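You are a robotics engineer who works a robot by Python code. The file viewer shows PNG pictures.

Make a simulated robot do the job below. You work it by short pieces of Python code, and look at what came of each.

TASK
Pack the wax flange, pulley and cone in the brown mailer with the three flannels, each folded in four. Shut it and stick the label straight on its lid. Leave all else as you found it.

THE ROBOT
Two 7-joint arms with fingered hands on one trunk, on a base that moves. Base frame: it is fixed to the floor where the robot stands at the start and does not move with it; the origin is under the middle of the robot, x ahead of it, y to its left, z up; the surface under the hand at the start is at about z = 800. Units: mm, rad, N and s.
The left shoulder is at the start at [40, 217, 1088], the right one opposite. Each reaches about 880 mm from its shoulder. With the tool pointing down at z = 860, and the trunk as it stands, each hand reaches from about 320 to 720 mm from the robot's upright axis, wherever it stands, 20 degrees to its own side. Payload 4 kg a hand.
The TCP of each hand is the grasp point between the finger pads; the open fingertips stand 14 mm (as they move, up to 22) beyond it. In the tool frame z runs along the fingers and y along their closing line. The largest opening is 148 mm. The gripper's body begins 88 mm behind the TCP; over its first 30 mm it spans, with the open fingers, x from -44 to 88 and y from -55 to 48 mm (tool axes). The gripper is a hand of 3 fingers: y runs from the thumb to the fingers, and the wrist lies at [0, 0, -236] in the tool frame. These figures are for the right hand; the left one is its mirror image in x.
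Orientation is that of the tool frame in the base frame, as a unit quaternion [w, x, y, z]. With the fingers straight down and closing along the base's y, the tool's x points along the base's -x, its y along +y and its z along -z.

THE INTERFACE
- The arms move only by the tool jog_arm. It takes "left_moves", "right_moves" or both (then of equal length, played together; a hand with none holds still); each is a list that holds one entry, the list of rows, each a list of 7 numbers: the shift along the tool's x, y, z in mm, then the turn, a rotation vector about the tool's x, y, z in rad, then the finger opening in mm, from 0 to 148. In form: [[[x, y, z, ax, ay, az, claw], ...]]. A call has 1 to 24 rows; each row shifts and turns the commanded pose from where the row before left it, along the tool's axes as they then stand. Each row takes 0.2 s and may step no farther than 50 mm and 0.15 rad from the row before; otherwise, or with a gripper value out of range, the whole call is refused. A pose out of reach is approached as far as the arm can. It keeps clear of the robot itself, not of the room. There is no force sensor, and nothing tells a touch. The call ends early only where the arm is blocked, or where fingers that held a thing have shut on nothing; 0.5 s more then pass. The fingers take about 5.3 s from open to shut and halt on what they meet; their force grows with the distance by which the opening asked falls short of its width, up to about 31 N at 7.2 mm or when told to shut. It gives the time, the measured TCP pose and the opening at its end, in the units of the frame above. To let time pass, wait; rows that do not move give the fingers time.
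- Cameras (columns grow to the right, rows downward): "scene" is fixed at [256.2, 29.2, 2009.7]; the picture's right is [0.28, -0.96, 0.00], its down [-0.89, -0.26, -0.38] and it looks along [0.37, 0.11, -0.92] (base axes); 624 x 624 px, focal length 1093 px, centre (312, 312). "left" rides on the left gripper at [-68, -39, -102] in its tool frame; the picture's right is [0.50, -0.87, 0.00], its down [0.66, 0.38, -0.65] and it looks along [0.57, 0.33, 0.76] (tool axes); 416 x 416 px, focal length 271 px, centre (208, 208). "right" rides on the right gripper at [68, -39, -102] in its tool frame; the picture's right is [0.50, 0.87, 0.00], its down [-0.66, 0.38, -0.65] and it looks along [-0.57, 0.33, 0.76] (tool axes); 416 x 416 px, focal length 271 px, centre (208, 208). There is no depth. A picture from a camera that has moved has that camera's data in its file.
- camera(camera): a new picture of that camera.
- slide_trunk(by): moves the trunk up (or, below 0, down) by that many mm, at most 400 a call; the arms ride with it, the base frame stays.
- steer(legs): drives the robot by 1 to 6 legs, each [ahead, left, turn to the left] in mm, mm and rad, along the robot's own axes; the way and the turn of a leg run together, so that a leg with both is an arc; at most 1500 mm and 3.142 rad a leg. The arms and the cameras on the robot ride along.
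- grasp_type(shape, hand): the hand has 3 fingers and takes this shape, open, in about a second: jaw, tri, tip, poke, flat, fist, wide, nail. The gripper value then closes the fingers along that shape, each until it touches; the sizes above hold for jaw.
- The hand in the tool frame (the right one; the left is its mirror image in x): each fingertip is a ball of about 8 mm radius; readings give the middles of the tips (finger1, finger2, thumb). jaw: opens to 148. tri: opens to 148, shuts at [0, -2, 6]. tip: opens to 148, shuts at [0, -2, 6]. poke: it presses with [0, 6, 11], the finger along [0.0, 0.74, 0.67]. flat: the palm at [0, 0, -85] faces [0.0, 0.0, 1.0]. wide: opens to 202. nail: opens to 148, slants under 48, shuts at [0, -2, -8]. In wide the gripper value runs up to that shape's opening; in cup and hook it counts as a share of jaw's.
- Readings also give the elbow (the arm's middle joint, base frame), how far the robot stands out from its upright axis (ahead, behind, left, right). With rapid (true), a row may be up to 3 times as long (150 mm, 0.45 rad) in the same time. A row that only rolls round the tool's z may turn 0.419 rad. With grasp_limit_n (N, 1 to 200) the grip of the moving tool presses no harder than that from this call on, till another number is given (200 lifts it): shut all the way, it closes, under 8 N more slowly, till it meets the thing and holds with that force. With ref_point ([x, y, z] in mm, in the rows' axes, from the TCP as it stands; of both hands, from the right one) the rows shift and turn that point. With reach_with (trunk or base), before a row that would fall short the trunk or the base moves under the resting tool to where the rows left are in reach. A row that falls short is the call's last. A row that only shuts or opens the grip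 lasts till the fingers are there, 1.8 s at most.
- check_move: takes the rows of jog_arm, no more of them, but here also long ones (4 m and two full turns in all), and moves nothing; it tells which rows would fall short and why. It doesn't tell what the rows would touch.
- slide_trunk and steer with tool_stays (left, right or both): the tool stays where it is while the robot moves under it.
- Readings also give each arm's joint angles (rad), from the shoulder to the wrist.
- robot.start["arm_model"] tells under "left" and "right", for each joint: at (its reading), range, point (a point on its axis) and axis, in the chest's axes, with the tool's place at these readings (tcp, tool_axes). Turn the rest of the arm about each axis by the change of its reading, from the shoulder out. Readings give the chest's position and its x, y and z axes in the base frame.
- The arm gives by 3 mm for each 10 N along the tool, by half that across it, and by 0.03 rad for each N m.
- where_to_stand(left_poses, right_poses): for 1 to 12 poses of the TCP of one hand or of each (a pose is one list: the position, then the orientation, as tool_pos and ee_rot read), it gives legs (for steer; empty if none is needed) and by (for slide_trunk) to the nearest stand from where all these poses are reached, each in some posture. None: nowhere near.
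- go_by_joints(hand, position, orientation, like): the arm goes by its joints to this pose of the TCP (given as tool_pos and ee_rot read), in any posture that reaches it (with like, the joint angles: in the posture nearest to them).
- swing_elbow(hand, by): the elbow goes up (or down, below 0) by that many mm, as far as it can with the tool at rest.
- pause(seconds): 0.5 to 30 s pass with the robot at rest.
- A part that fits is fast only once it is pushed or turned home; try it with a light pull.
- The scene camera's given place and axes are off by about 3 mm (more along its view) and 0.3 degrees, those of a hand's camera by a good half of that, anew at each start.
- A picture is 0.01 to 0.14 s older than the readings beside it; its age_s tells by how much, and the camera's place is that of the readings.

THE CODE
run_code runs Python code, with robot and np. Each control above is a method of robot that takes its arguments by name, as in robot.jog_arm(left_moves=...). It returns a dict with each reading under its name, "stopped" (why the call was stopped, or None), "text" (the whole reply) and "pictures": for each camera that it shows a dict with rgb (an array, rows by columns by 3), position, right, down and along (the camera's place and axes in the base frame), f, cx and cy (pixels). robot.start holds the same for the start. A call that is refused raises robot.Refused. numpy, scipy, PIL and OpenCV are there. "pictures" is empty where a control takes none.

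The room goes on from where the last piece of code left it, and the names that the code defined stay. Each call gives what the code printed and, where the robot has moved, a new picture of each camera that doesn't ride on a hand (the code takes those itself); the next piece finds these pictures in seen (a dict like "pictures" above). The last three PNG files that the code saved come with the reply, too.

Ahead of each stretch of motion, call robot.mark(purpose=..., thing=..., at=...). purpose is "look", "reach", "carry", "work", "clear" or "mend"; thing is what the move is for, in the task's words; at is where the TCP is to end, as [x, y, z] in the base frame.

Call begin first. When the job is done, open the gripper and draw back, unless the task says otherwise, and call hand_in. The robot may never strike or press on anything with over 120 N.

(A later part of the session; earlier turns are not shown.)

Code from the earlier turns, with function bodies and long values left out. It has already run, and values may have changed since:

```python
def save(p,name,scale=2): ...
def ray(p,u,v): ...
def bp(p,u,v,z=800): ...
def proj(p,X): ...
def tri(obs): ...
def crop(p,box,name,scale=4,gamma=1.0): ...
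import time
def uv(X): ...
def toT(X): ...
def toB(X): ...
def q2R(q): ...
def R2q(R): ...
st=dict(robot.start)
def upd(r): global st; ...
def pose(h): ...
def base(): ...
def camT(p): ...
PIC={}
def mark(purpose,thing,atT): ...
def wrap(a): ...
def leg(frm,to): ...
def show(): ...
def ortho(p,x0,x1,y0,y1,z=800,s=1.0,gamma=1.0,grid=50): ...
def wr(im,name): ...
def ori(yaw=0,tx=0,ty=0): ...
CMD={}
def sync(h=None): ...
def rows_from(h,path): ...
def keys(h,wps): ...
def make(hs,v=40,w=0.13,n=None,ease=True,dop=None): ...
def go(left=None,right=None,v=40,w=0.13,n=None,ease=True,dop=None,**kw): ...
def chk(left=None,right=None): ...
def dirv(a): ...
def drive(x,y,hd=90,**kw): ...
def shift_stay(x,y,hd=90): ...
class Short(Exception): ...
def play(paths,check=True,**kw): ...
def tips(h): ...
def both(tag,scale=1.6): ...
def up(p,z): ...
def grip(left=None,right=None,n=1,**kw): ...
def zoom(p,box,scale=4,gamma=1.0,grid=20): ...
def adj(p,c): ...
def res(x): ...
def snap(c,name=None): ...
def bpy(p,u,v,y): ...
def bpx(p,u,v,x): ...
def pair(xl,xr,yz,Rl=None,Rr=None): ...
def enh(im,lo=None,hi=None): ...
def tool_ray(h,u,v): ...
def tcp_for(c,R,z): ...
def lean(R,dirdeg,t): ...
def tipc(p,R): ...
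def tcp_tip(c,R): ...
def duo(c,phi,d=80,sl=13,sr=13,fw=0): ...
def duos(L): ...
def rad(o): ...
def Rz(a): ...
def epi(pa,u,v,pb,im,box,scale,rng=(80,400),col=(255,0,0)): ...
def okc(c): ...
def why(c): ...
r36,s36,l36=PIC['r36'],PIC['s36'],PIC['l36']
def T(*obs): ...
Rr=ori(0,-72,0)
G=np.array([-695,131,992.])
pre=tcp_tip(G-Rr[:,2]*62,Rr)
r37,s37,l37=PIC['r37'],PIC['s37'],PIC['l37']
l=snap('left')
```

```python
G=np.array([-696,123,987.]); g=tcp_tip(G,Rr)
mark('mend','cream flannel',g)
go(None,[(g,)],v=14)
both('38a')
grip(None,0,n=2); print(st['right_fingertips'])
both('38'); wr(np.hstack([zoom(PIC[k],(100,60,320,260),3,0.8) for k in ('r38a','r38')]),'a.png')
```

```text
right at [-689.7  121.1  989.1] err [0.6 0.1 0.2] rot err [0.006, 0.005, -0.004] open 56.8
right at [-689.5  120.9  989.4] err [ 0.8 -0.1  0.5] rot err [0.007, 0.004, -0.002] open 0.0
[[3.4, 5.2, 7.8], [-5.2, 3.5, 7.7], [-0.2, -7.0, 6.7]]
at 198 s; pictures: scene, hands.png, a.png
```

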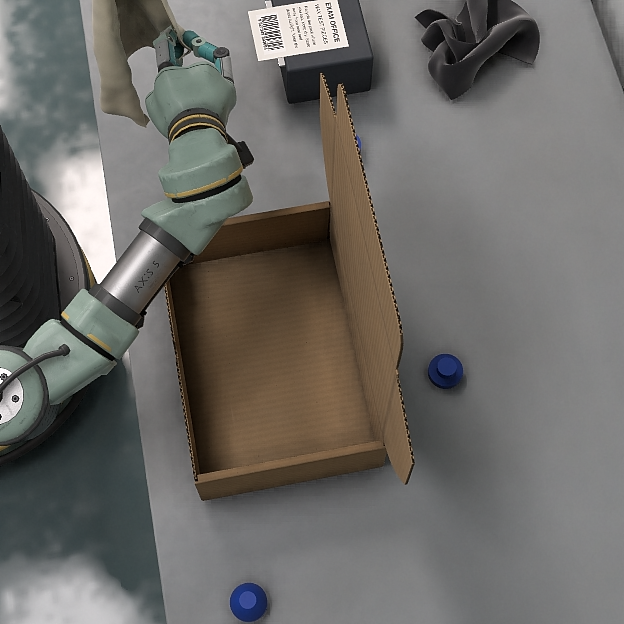

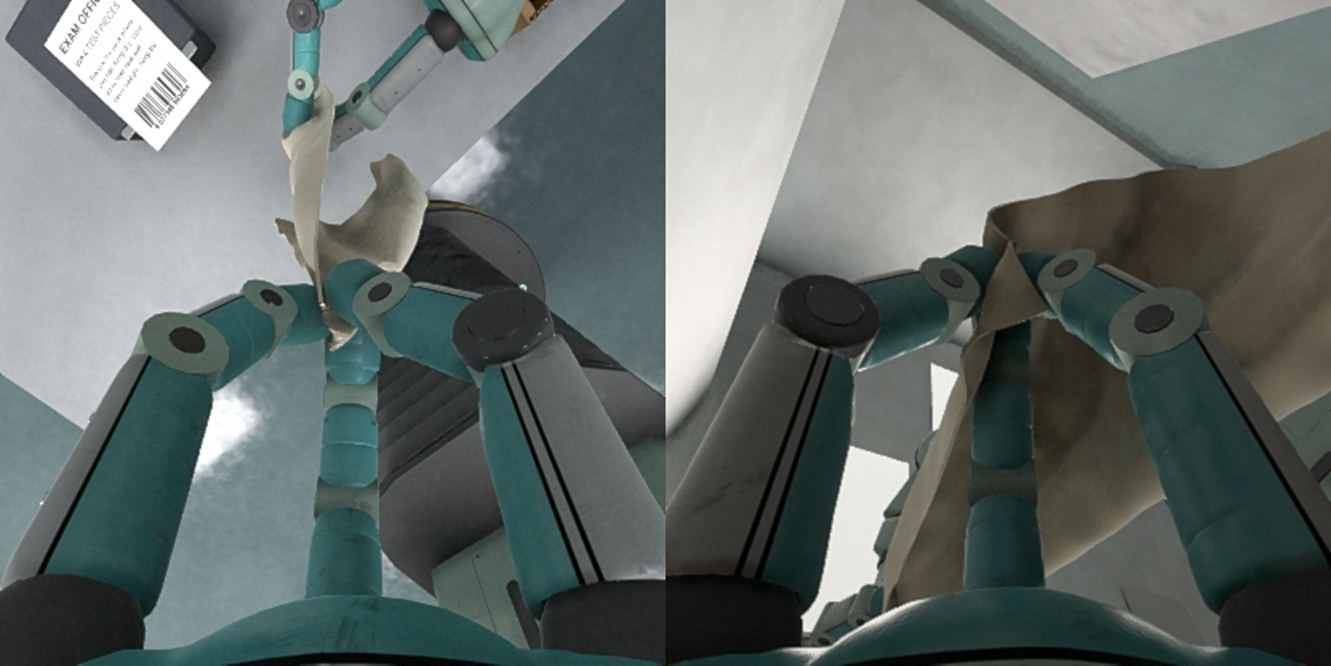

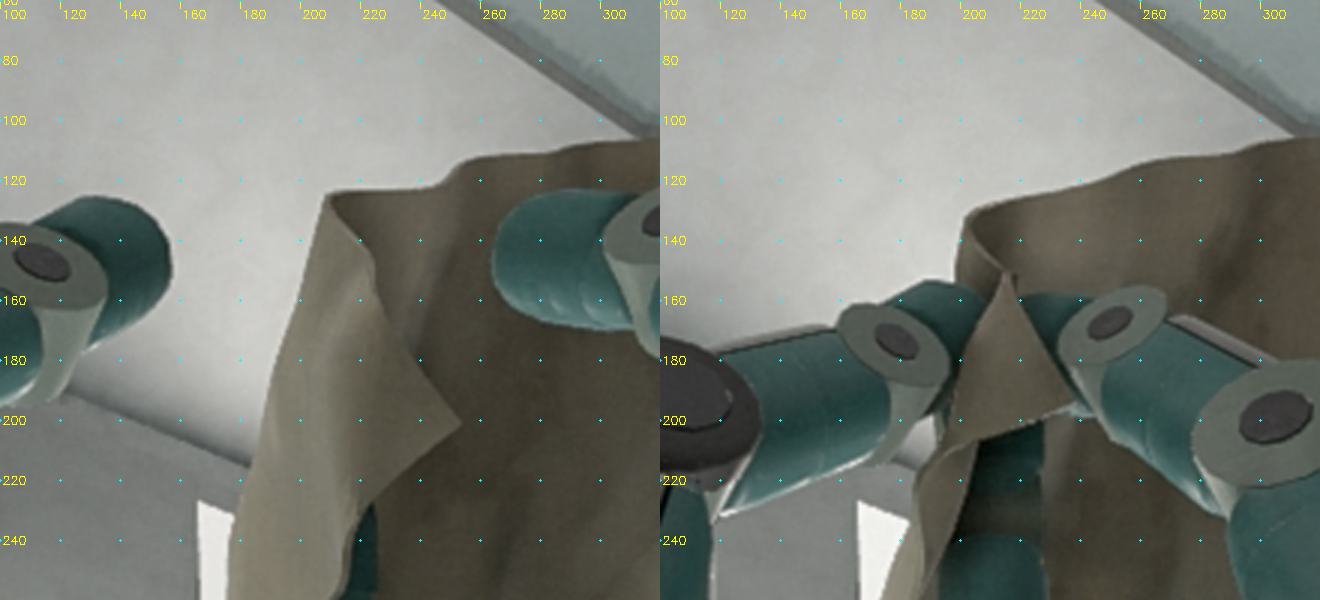

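```python
sync()
def wp(c,R): return (tcp_tip(c,R),R)
mark('mend','cream flannel',[-668,50,1085])
Lw=[wp([-775,65,1150],ori(-125,10,8)),wp([-835,58,1115],ori(-148,6,4)),wp([-860,50,1080],ori(-165))]
Rw=[wp([-668,100,1000],ori(0,-50,0)),wp([-664,72,1035],ori(0,-25,0)),wp([-668,50,1080],ori(0))]
go(Lw,Rw,v=18,w=0.11); show()
both('39'); s=snap('scene','s39')
wr(np.hstack([enh(zoom(PIC['l39'],(100,0,340,300),2.5,0.9,grid=20)),enh(zoom(PIC['s39'],(70,0,220,150),5,0.9,grid=10))]),'b.png')
```

```text
left at [-861.7   51.6 1085.9] err [-1.2 -0.3 -0.1] rot err [-0.001, -0.008, 0.005] open 0.0
right at [-668.5   49.3 1086.1] err [-0.5  1.3  0.1] rot err [-0.006, -0.001, 0.002] open 0.0
t 202.0 base [-787. -388.] 89.0 chest z 1086.8
left [-861.7   51.6 1085.9] y [-0.26  0.96 -0.  ] z [ 0.01 -0.   -1.  ] open 0.0 jaw q [2.155, 0.419, -1.634, 1.684, -1.719, 2.065, -2.276] elb [-1121.   -54.  1277.]
right [-668.5   49.3 1086.1] y [ 0.   -1.    0.01] z [ 0.   -0.01 -1.  ] open 0.0 jaw q [2.155, 0.492, -1.635, 1.71, -1.752, 2.112, 0.497] elb [-421.  -73. 1271.]
at 203 s; pictures: scene, hands.png, b.png
```

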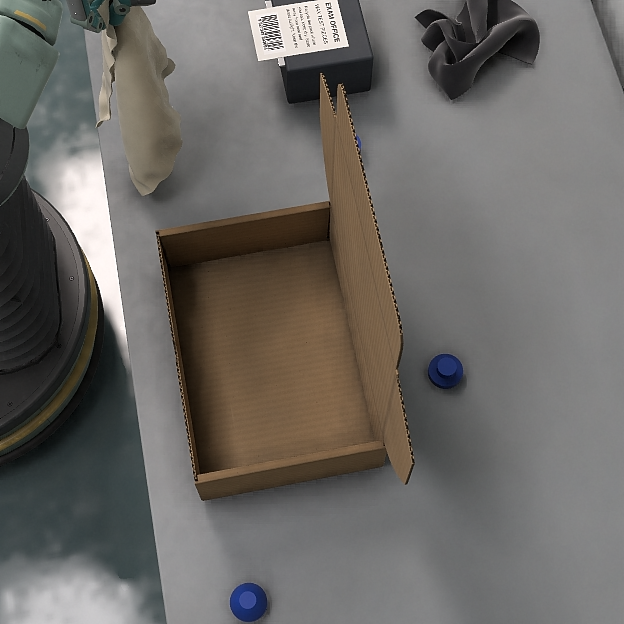

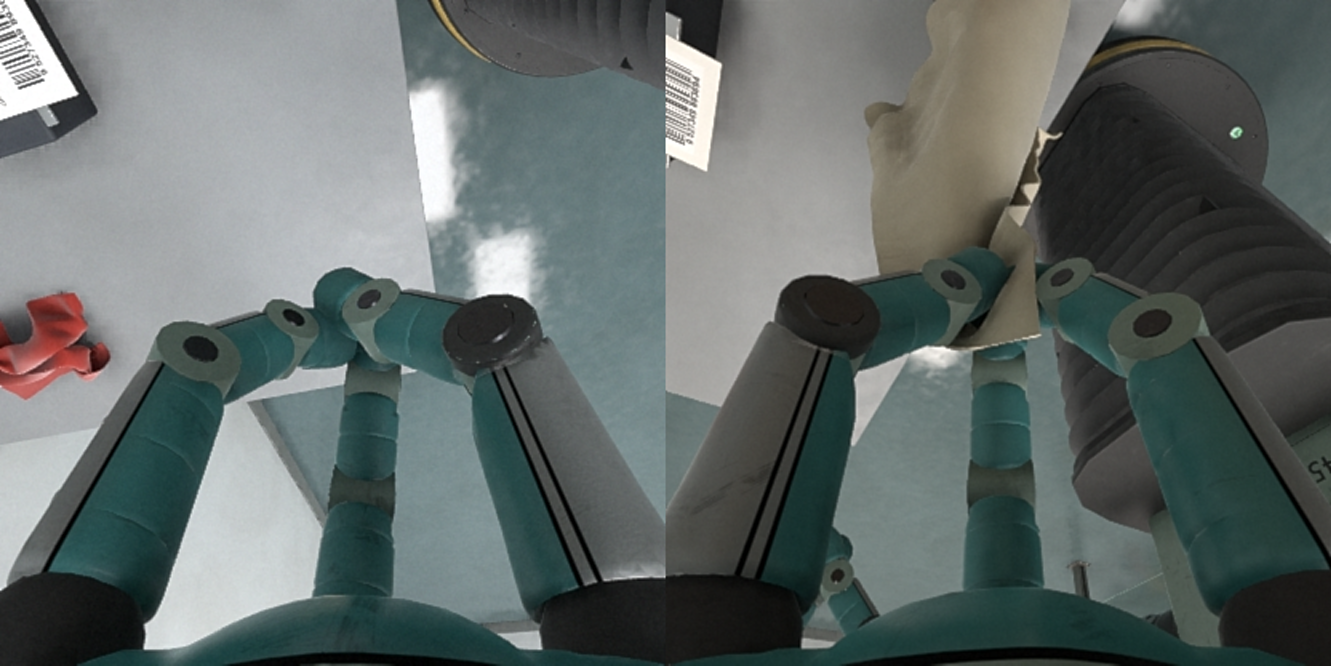

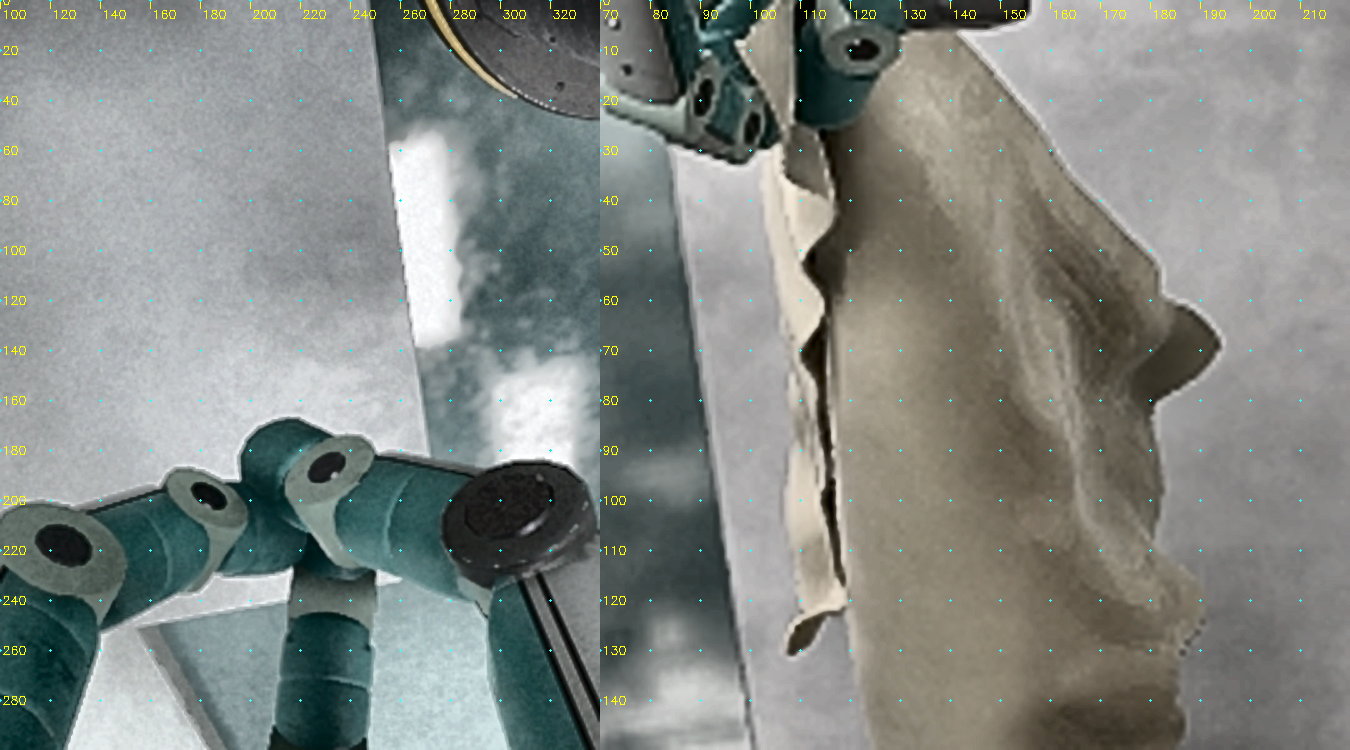

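```python
print(st['left_fingertips'],st['right_fingertips'])
sync()
mark('mend','cream flannel',[-690,70,1180])
Lw=[([-880,52,1060],ori(-110,20,3),30),([-890,52,1030],ori(-55,45,6),55),([-890,52,1005],Rz(10)@ori(0,72,0),70)]
Rw=[([-672,55,1130],ori(0,-4,4)),([-680,65,1165],ori(0,-8,8)),([-690,70,1180],ori(0,-12,12))]
go(Lw,Rw,v=20,w=0.14,grasp_limit_n=12); show(); print(st['right_fingertips'])
time.sleep(2)
both('40'); s=snap('scene','s40')
wr(np.hstack([enh(zoom(PIC['l40'],(100,0,380,300),2.5,0.9,grid=20)),enh(zoom(PIC['s40'],(70,0,220,150),5,0.9,grid=10))]),'b.png')
```

```text
[[9.8, 5.9, -0.6], [10.6, -9.0, 5.0], [0.9, -1.0, 4.1]] [[0.8, 5.4, 5.4], [-8.9, 3.0, 8.3], [-0.1, -7.3, 6.2]]
left at [-889.8   52.2 1004.4] err [ 0.2  0.2 -0.6] rot err [-0.001, 0.002, -0.004] open 69.6
right at [-689.6   69.  1179.5] err [ 0.4 -1.  -0.5] rot err [0.004, -0.003, 0.001] open 0.0
t 212.1 base [-787. -388.] 89.0 chest z 1086.8
left [-889.8   52.2 1004.4] y [ 0.17 -0.99  0.  ] z [ 0.94  0.16 -0.31] open 69.6 jaw q [1.114, 1.112, -1.009, 2.138, -1.206, 0.796, 0.677] elb [-1317.  -167.  1020.]
right [-689.6   69.  1179.5] y [-0.02 -0.98 -0.21] z [-0.2   0.21 -0.96] open 0.0 jaw q [2.241, 0.525, -1.494, 1.621, -1.744, 2.025, 0.515] elb [-410.  -96. 1295.]
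[[1.5, 5.9, 6.3], [-8.9, 3.0, 8.3], [-0.1, -7.3, 6.2]]
at 215 s; pictures: scene, hands.png, b.png
```

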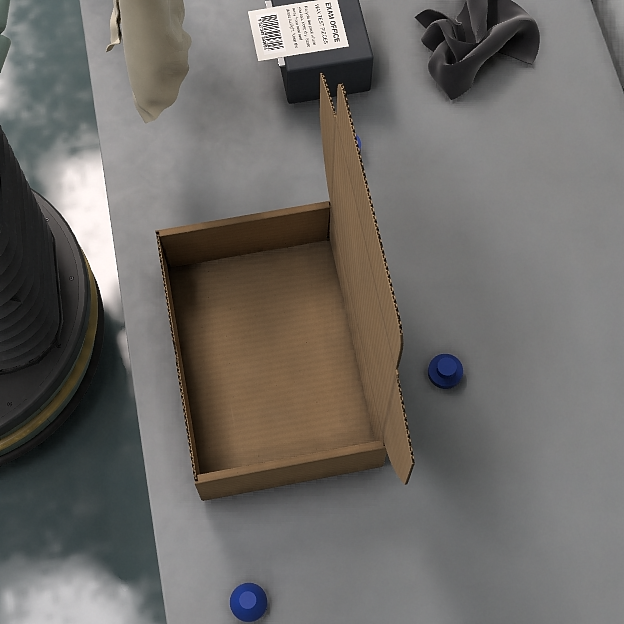

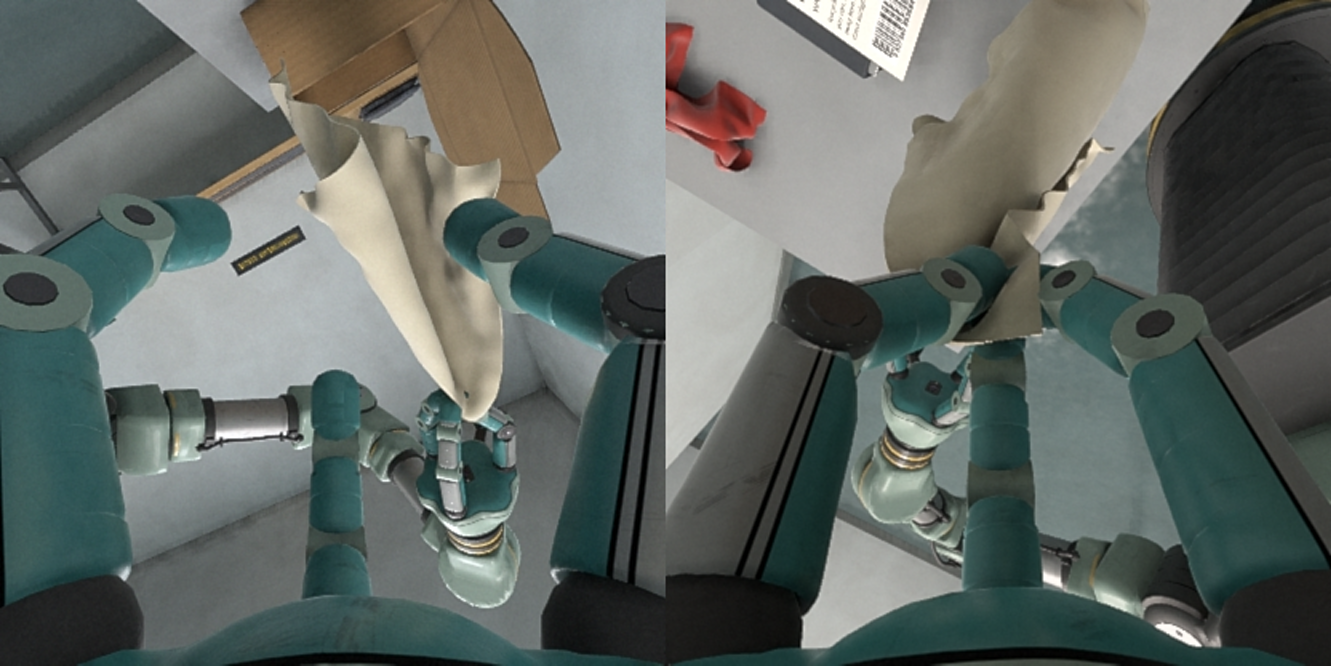

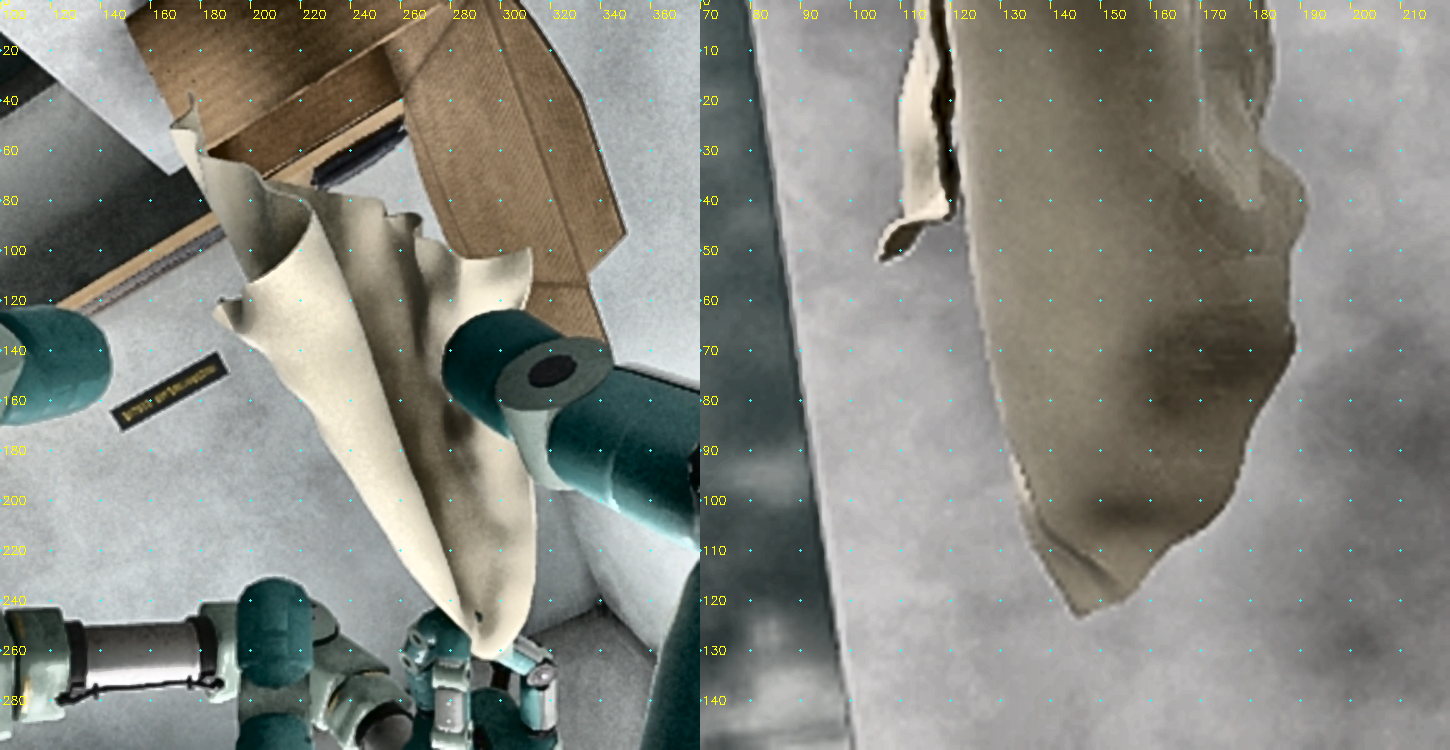

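```python
l40,r40,s40=PIC['l40'],PIC['r40'],PIC['s40']
br=(110,20,260,170)
B_=enh(zoom(r40,br,5,0.9,10))
for (u,v),col in [((312,100),(255,0,0)),((283,103),(0,0,255)),((310,125),(0,160,0))]: epi(l40,u,v,r40,B_,np.array(br),5,col=col)
wr(B_,'b.png')
o,d=ray(l40,312,100); print([(t,np.round(o+d*t),round(np.linalg.norm(o+d*t-pose('right')[0]))) for t in (220,240,260,280,300)])
```

```text
[(220, array([-805.,  135., 1001.]), 222), (240, array([-786.,  141., 1004.]), 213), (260, array([-767.,  147., 1006.]), 205), (280, array([-748.,  153., 1009.]), 199), (300, array([-729.,  159., 1012.]), 194)]
at 215 s; pictures: b.png
```

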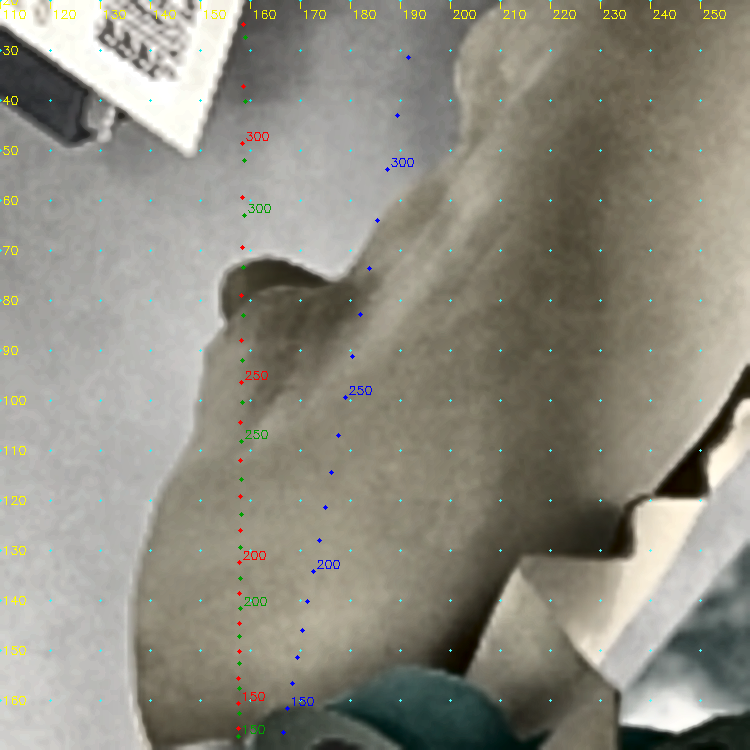

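```python
sync(); pr,Rr=CMD['right']; pr2=np.array([-680,110,1180.]); K=np.array([-753,152,1008.]); K2=pr2+Rz(80)@(K-pr); print(K2)
Rl=ori(0,74,0); pre=tcp_tip(K2-Rl[:,2]*75,Rl)
mark('mend','cream flannel',pre)
go([(pre,Rl,60)],[(pr2,Rz(80)@ori(0,-4,4))],v=15,w=0.1); time.sleep(2.5)
both('41'); s=snap('scene','s41')
wr(np.hstack([enh(zoom(PIC['l41'],(100,40,340,300),2.8,0.9,grid=20)),enh(zoom(PIC['r41'],(100,0,340,260),2.8,0.9,grid=20))]),'b.png')
```

```text
[-772.79   61.95 1008.5 ]
left at [-850.8   60.4 1030.8] err [-0.1  0.4 -0. ] rot err [0.001, 0.0, -0.003] open 60.6
right at [-680.1  110.5 1180.8] err [-0.1  0.5  0.8] rot err [0.001, 0.001, 0.001] open 0.0
at 222 s; pictures: scene, hands.png, b.png
```

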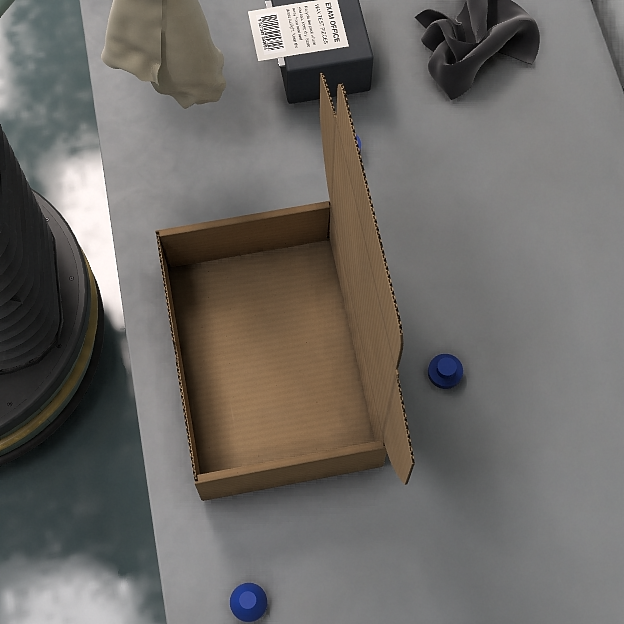

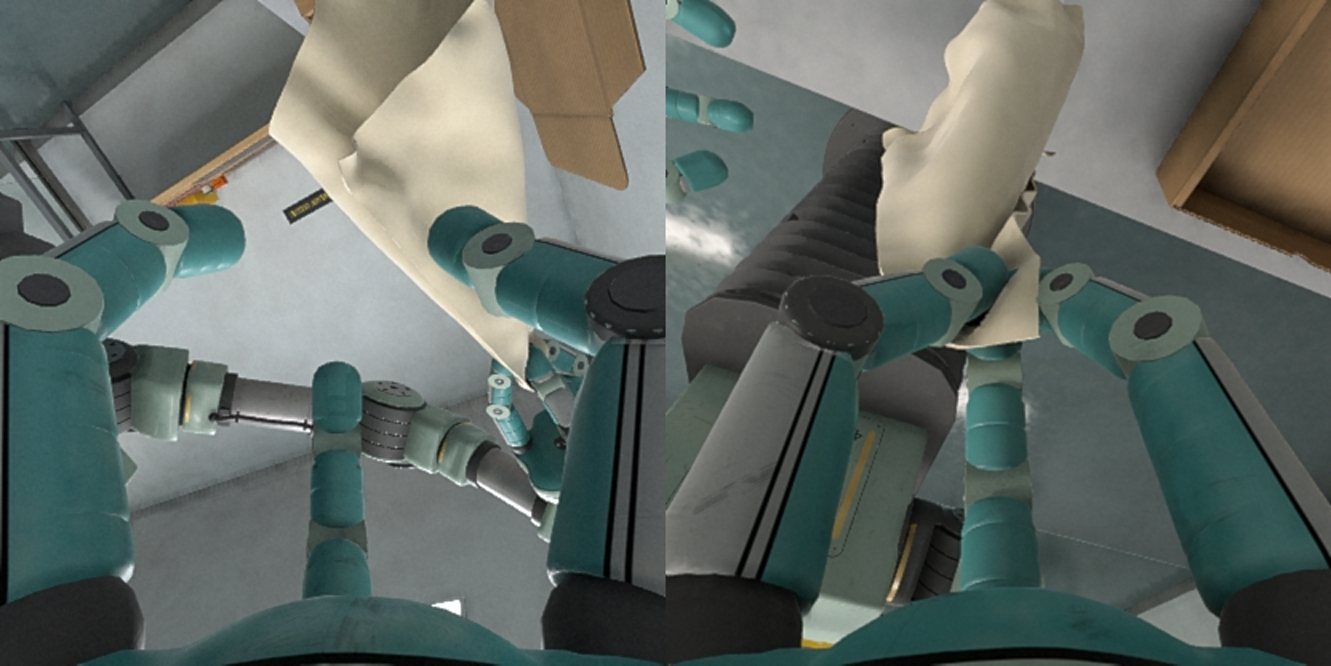

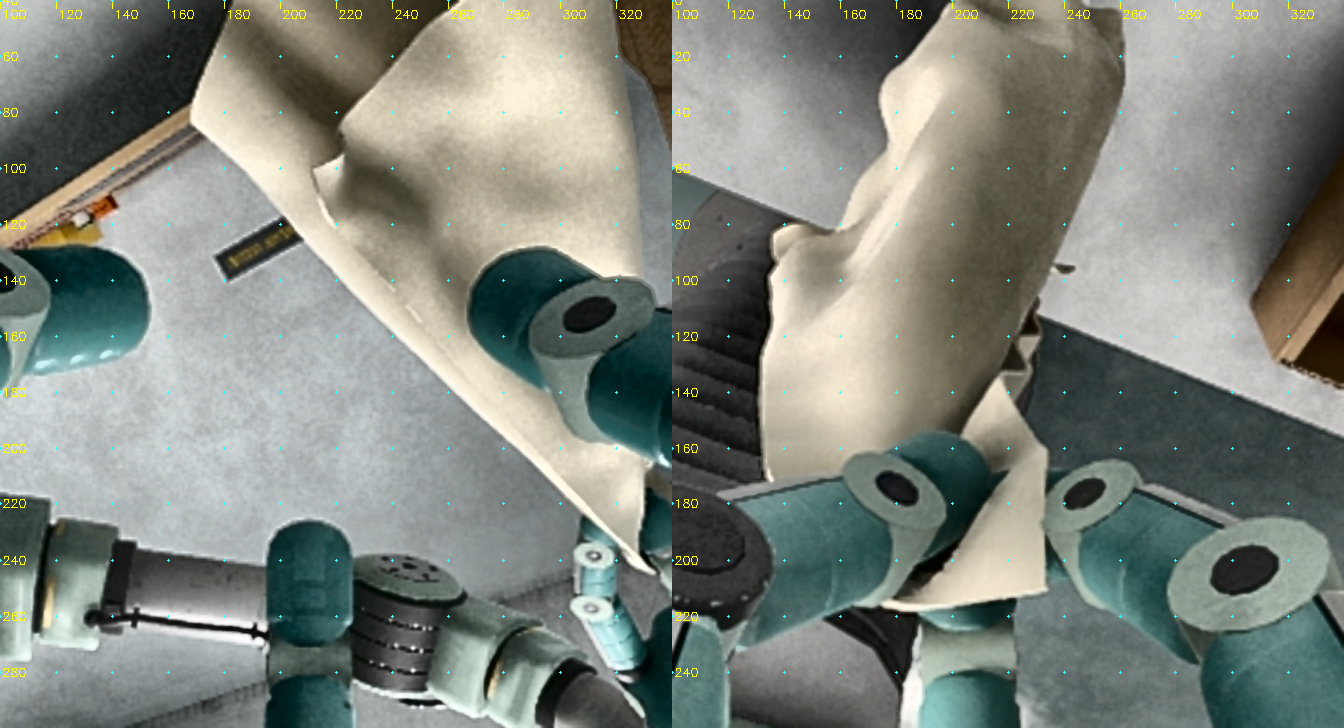

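```python
l41,r41=PIC['l41'],PIC['r41']
K=T((l41,212,101),(r41,137,82)); T((l41,222,86),(r41,160,82)); T((l41,219,119),(r41,135,100)); T((l41,243,150),(r41,132,135)); T((l41,247,55),(r41,177,50)); T((l41,258,40),(r41,174,37))
```

```text
[-762.   67.  997.] err 1.6 from left 96
[-740.   74.  992.] err 0.5 from left 118
[-756.   60. 1013.] err 3.7 from left 97
[-741.   56. 1052.] err 13.4 from left 112
[-732.  103.  982.] err 3.9 from left 135
[-738.  113.  978.] err 2.9 from left 135
at 222 s; pictures: none, as the robot has not moved
```

```python
Rl=Rz(15)@ori(0,74,0); G=np.array([-742,69,1006.]); g=tcp_tip(G,Rl)
mark('mend','cream flannel',g)
go([(g-Rl[:,2]*40,Rl,48),(g,)],None,v=14,grasp_limit_n=12)
l=snap('left','l42a')
grip(0,None,n=2); print(st['left_fingertips'],st['right_fingertips'])
both('42'); wr(np.hstack([zoom(PIC[k],(100,60,320,260),3,0.8) for k in ('l42a','l42')]),'a.png')
```

```text
left at [-746.9   66.  1007.6] err [ 0.1  0.5 -0.1] rot err [0.003, 0.003, 0.001] open 47.6
left at [-747.    66.  1007.7] err [0.1 0.4 0. ] rot err [0.003, 0.003, 0.001] open 0.0
[[-6.5, 3.4, 8.2], [5.8, 4.7, 7.6], [0.6, -8.2, 7.9]] [[-0.3, 6.3, 5.8], [-8.6, 2.4, 9.3], [-0.1, -7.3, 6.2]]
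at 227 s; pictures: scene, hands.png, a.png
```

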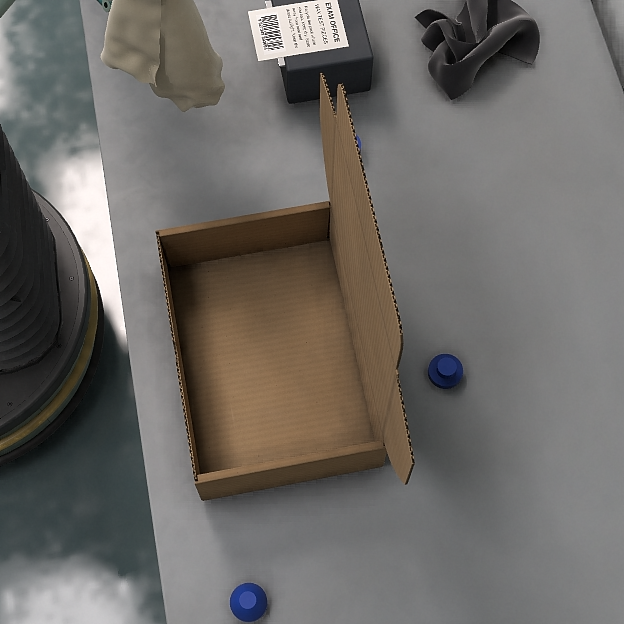

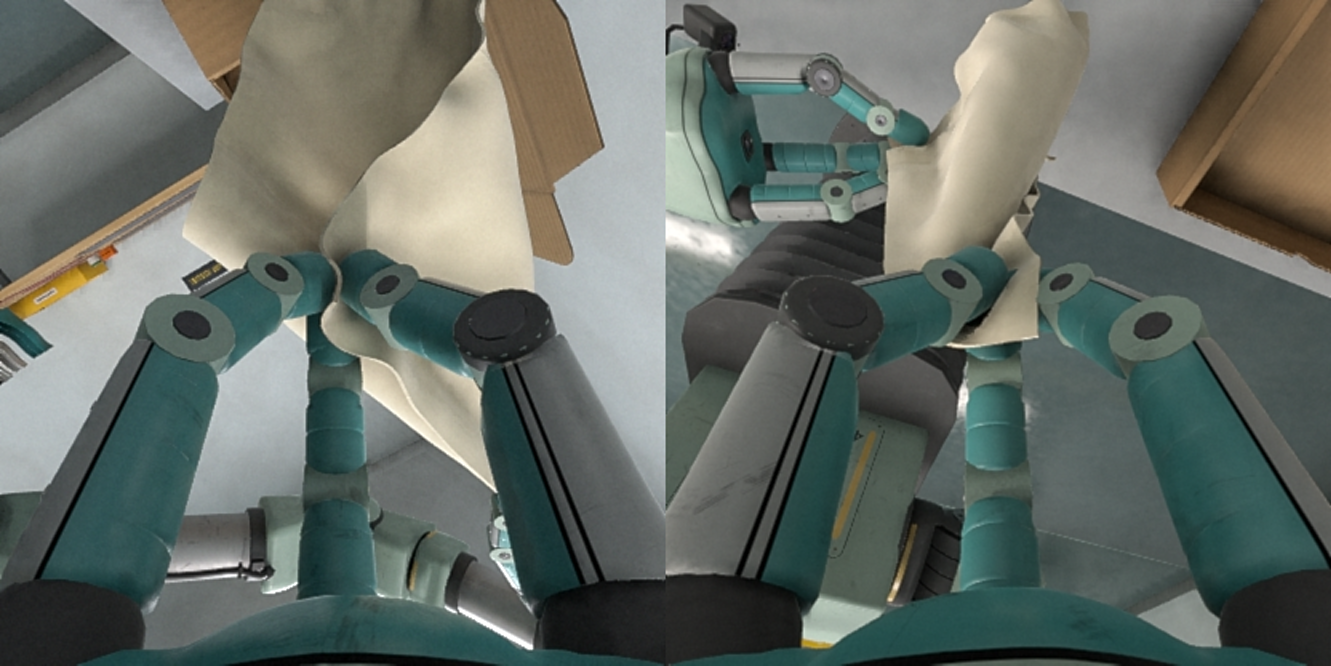

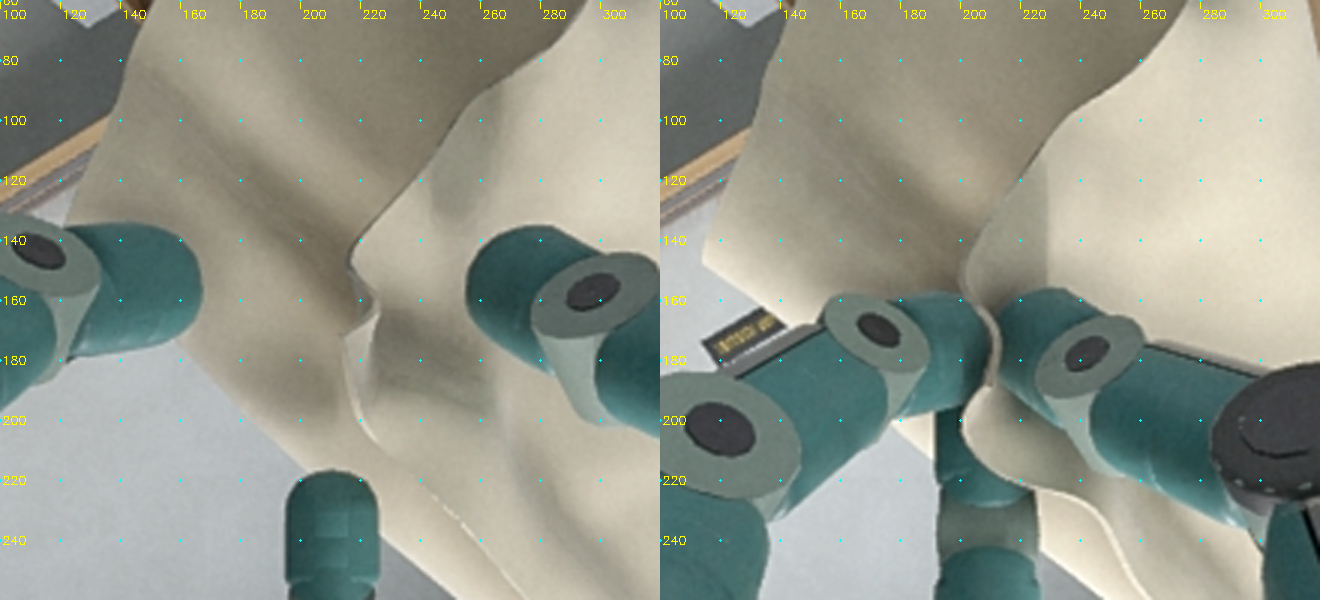

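```python
sync()
mark('mend','cream flannel',[-672,40,1080])
Lw=[wp([-790,62,1010],Rz(10)@ori(0,52,0)),wp([-835,50,1040],Rz(5)@ori(0,26,0)),wp([-858,40,1075],ori(0))]
Rw=[wp([-675,88,1150],ori(52,-3,3)),wp([-672,60,1120],ori(25,-1,1)),wp([-672,40,1075],ori(0))]
go(Lw,Rw,v=18,w=0.13); print(st['left_fingertips'],st['right_fingertips'])
both('43'); s=snap('scene','s43')
wr(enh(zoom(PIC['s43'],(70,0,220,150),5,0.9,grid=10)),'b.png')
```

```text
left at [-857.5   37.7 1081.4] err [ 0.5 -0.3  0.4] rot err [-0.001, -0.004, -0.002] open 0.0
right at [-672.2   37.6 1080.7] err [-0.2 -0.4 -0.3] rot err [0.002, 0.001, -0.004] open 0.0
[[-6.5, 3.4, 8.2], [5.0, 4.6, 7.7], [0.6, -8.2, 7.9]] [[-0.5, 5.5, 4.4], [-8.6, 2.4, 9.3], [-0.1, -7.3, 6.2]]
at 232 s; pictures: scene, hands.png, b.png
```

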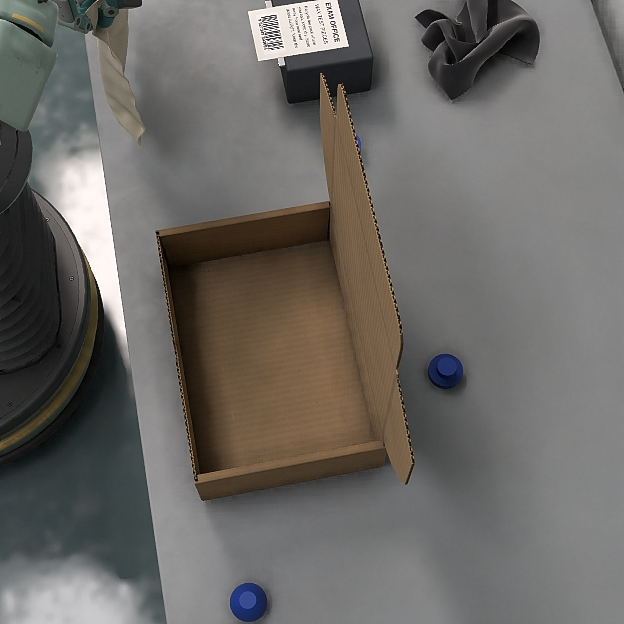

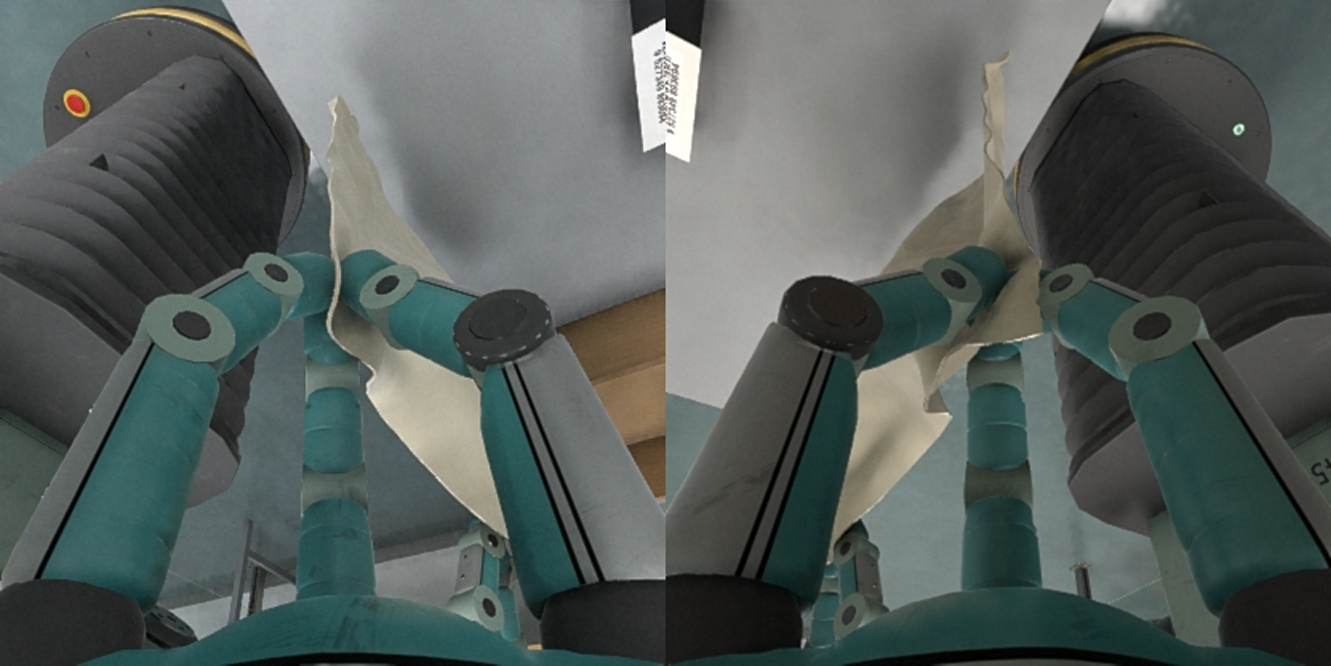

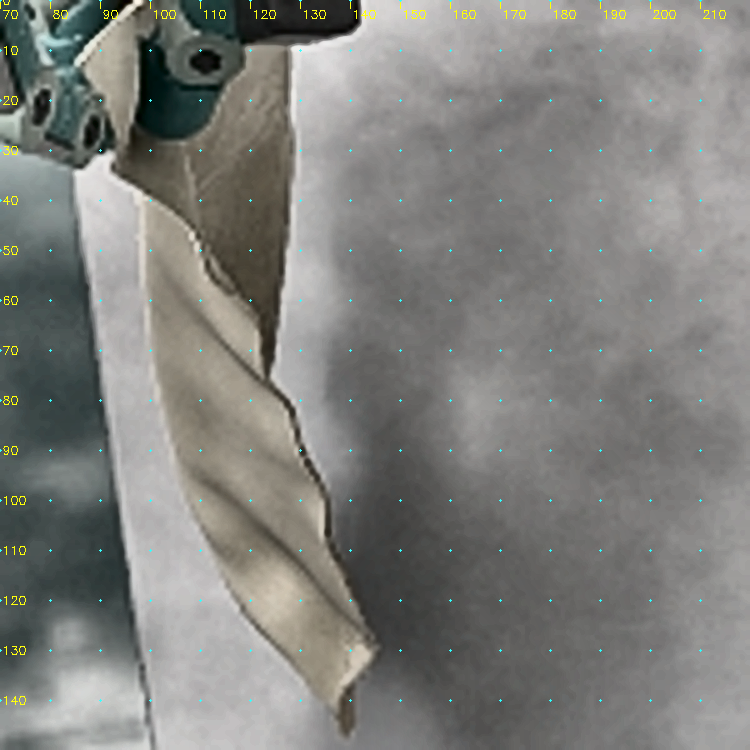

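```python
mark('work','cream flannel',[-667,172,905])
go(**pair(-863,-667,[(8,1040),(30,1005),(90,962),(170,903)]),v=22)
print(st['left_fingertips'],st['right_fingertips'])
both('44'); s=snap('scene','s44')
wr(np.hstack([ortho(PIC[k],-940,-600,-30,260,z=802,s=1.4,grid=20) for k in ('s44','l44','r44')]),'c.png')
```

```text
left at [-862.8  169.9  901.9] err [ 0.2 -0.1 -1.1] rot err [-0.002, -0.001, -0.002] open 0.0
right at [-666.5  170.   902.3] err [ 0.5 -0.  -0.7] rot err [0.0, 0.0, -0.004] open 0.0
[[-6.5, 3.4, 8.2], [5.0, 4.6, 7.7], [0.6, -8.2, 7.9]] [[-0.5, 5.5, 4.4], [-8.6, 2.4, 9.3], [-0.1, -7.3, 6.2]]
at 237 s; pictures: scene, hands.png, c.png
```

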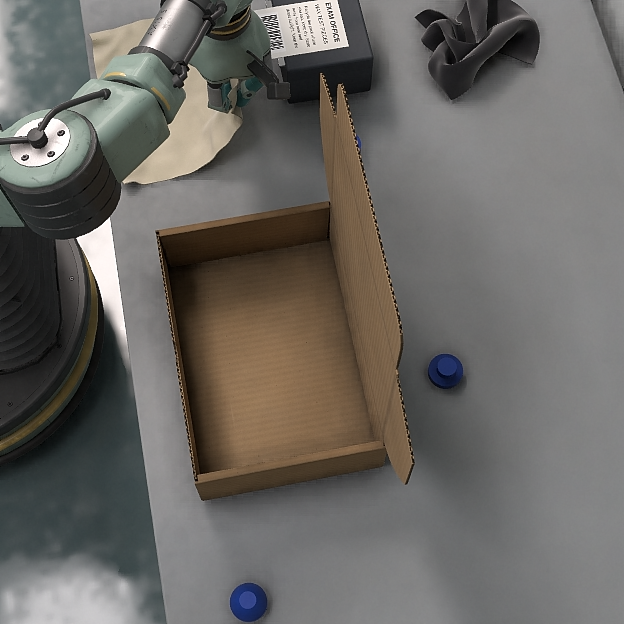

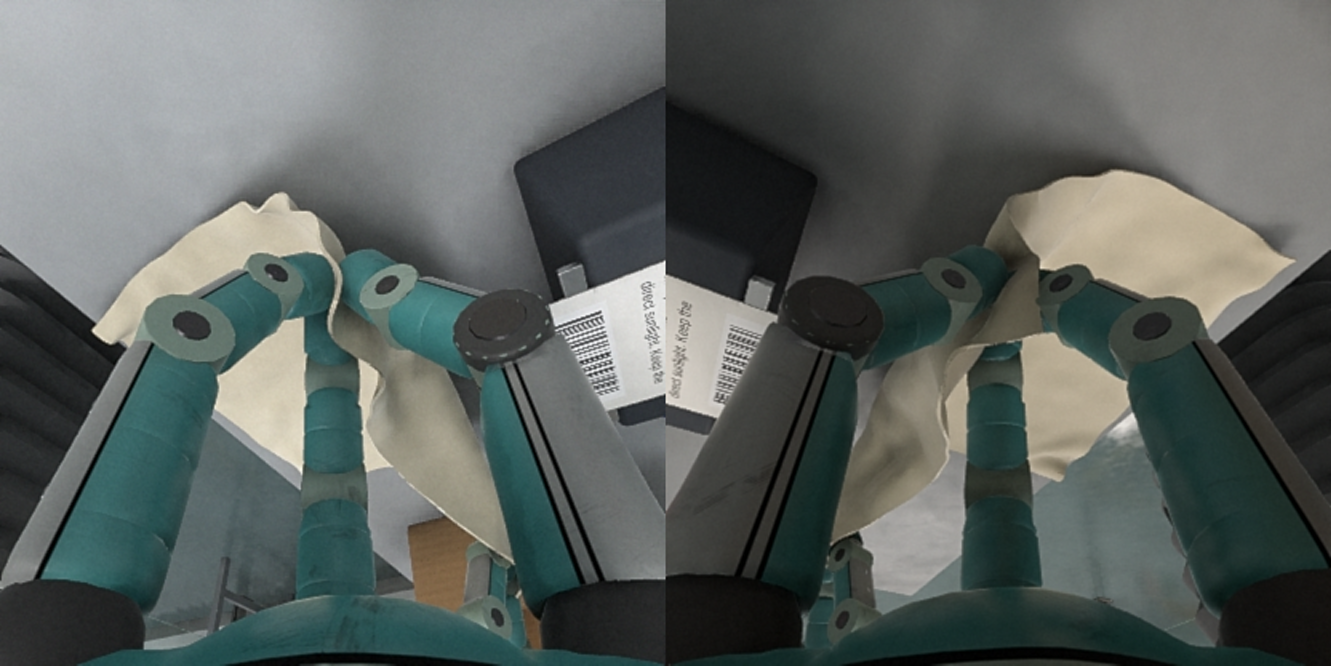

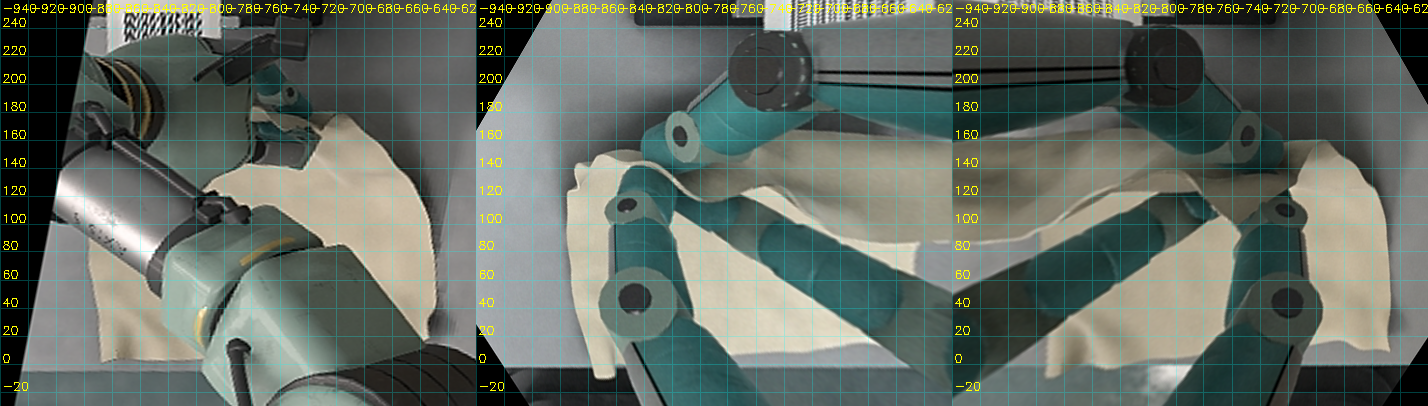

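```python
mark('work','cream flannel',[-665,45,835])
Lw=[wp([-862,y,z],ori(0,0,f)) for y,z,f in [(120,906,8),(72,893,16),(40,860,24),(27,830,30)]]
Rw=[wp([-665,y,z],ori(0,0,f)) for y,z,f in [(130,902,8),(88,887,16),(58,857,24),(46,830,30)]]
go(Lw,Rw,v=18)
both('45'); s=snap('scene','s45')
wr(np.hstack([enh(ortho(PIC[k],-920,-600,-30,190,z=804,s=1.5,grid=20)) for k in ('s45','l45','r45')]),'c.png')
```

```text
left at [-862.    21.8  833.5] err [ 0.  -0.5 -0.7] rot err [-0.004, -0.001, 0.002] open 0.0
right at [-665.    40.9  833.8] err [ 0.  -0.3 -0.4] rot err [-0.001, -0.001, -0.002] open 0.0
at 243 s; pictures: scene, hands.png, c.png
```

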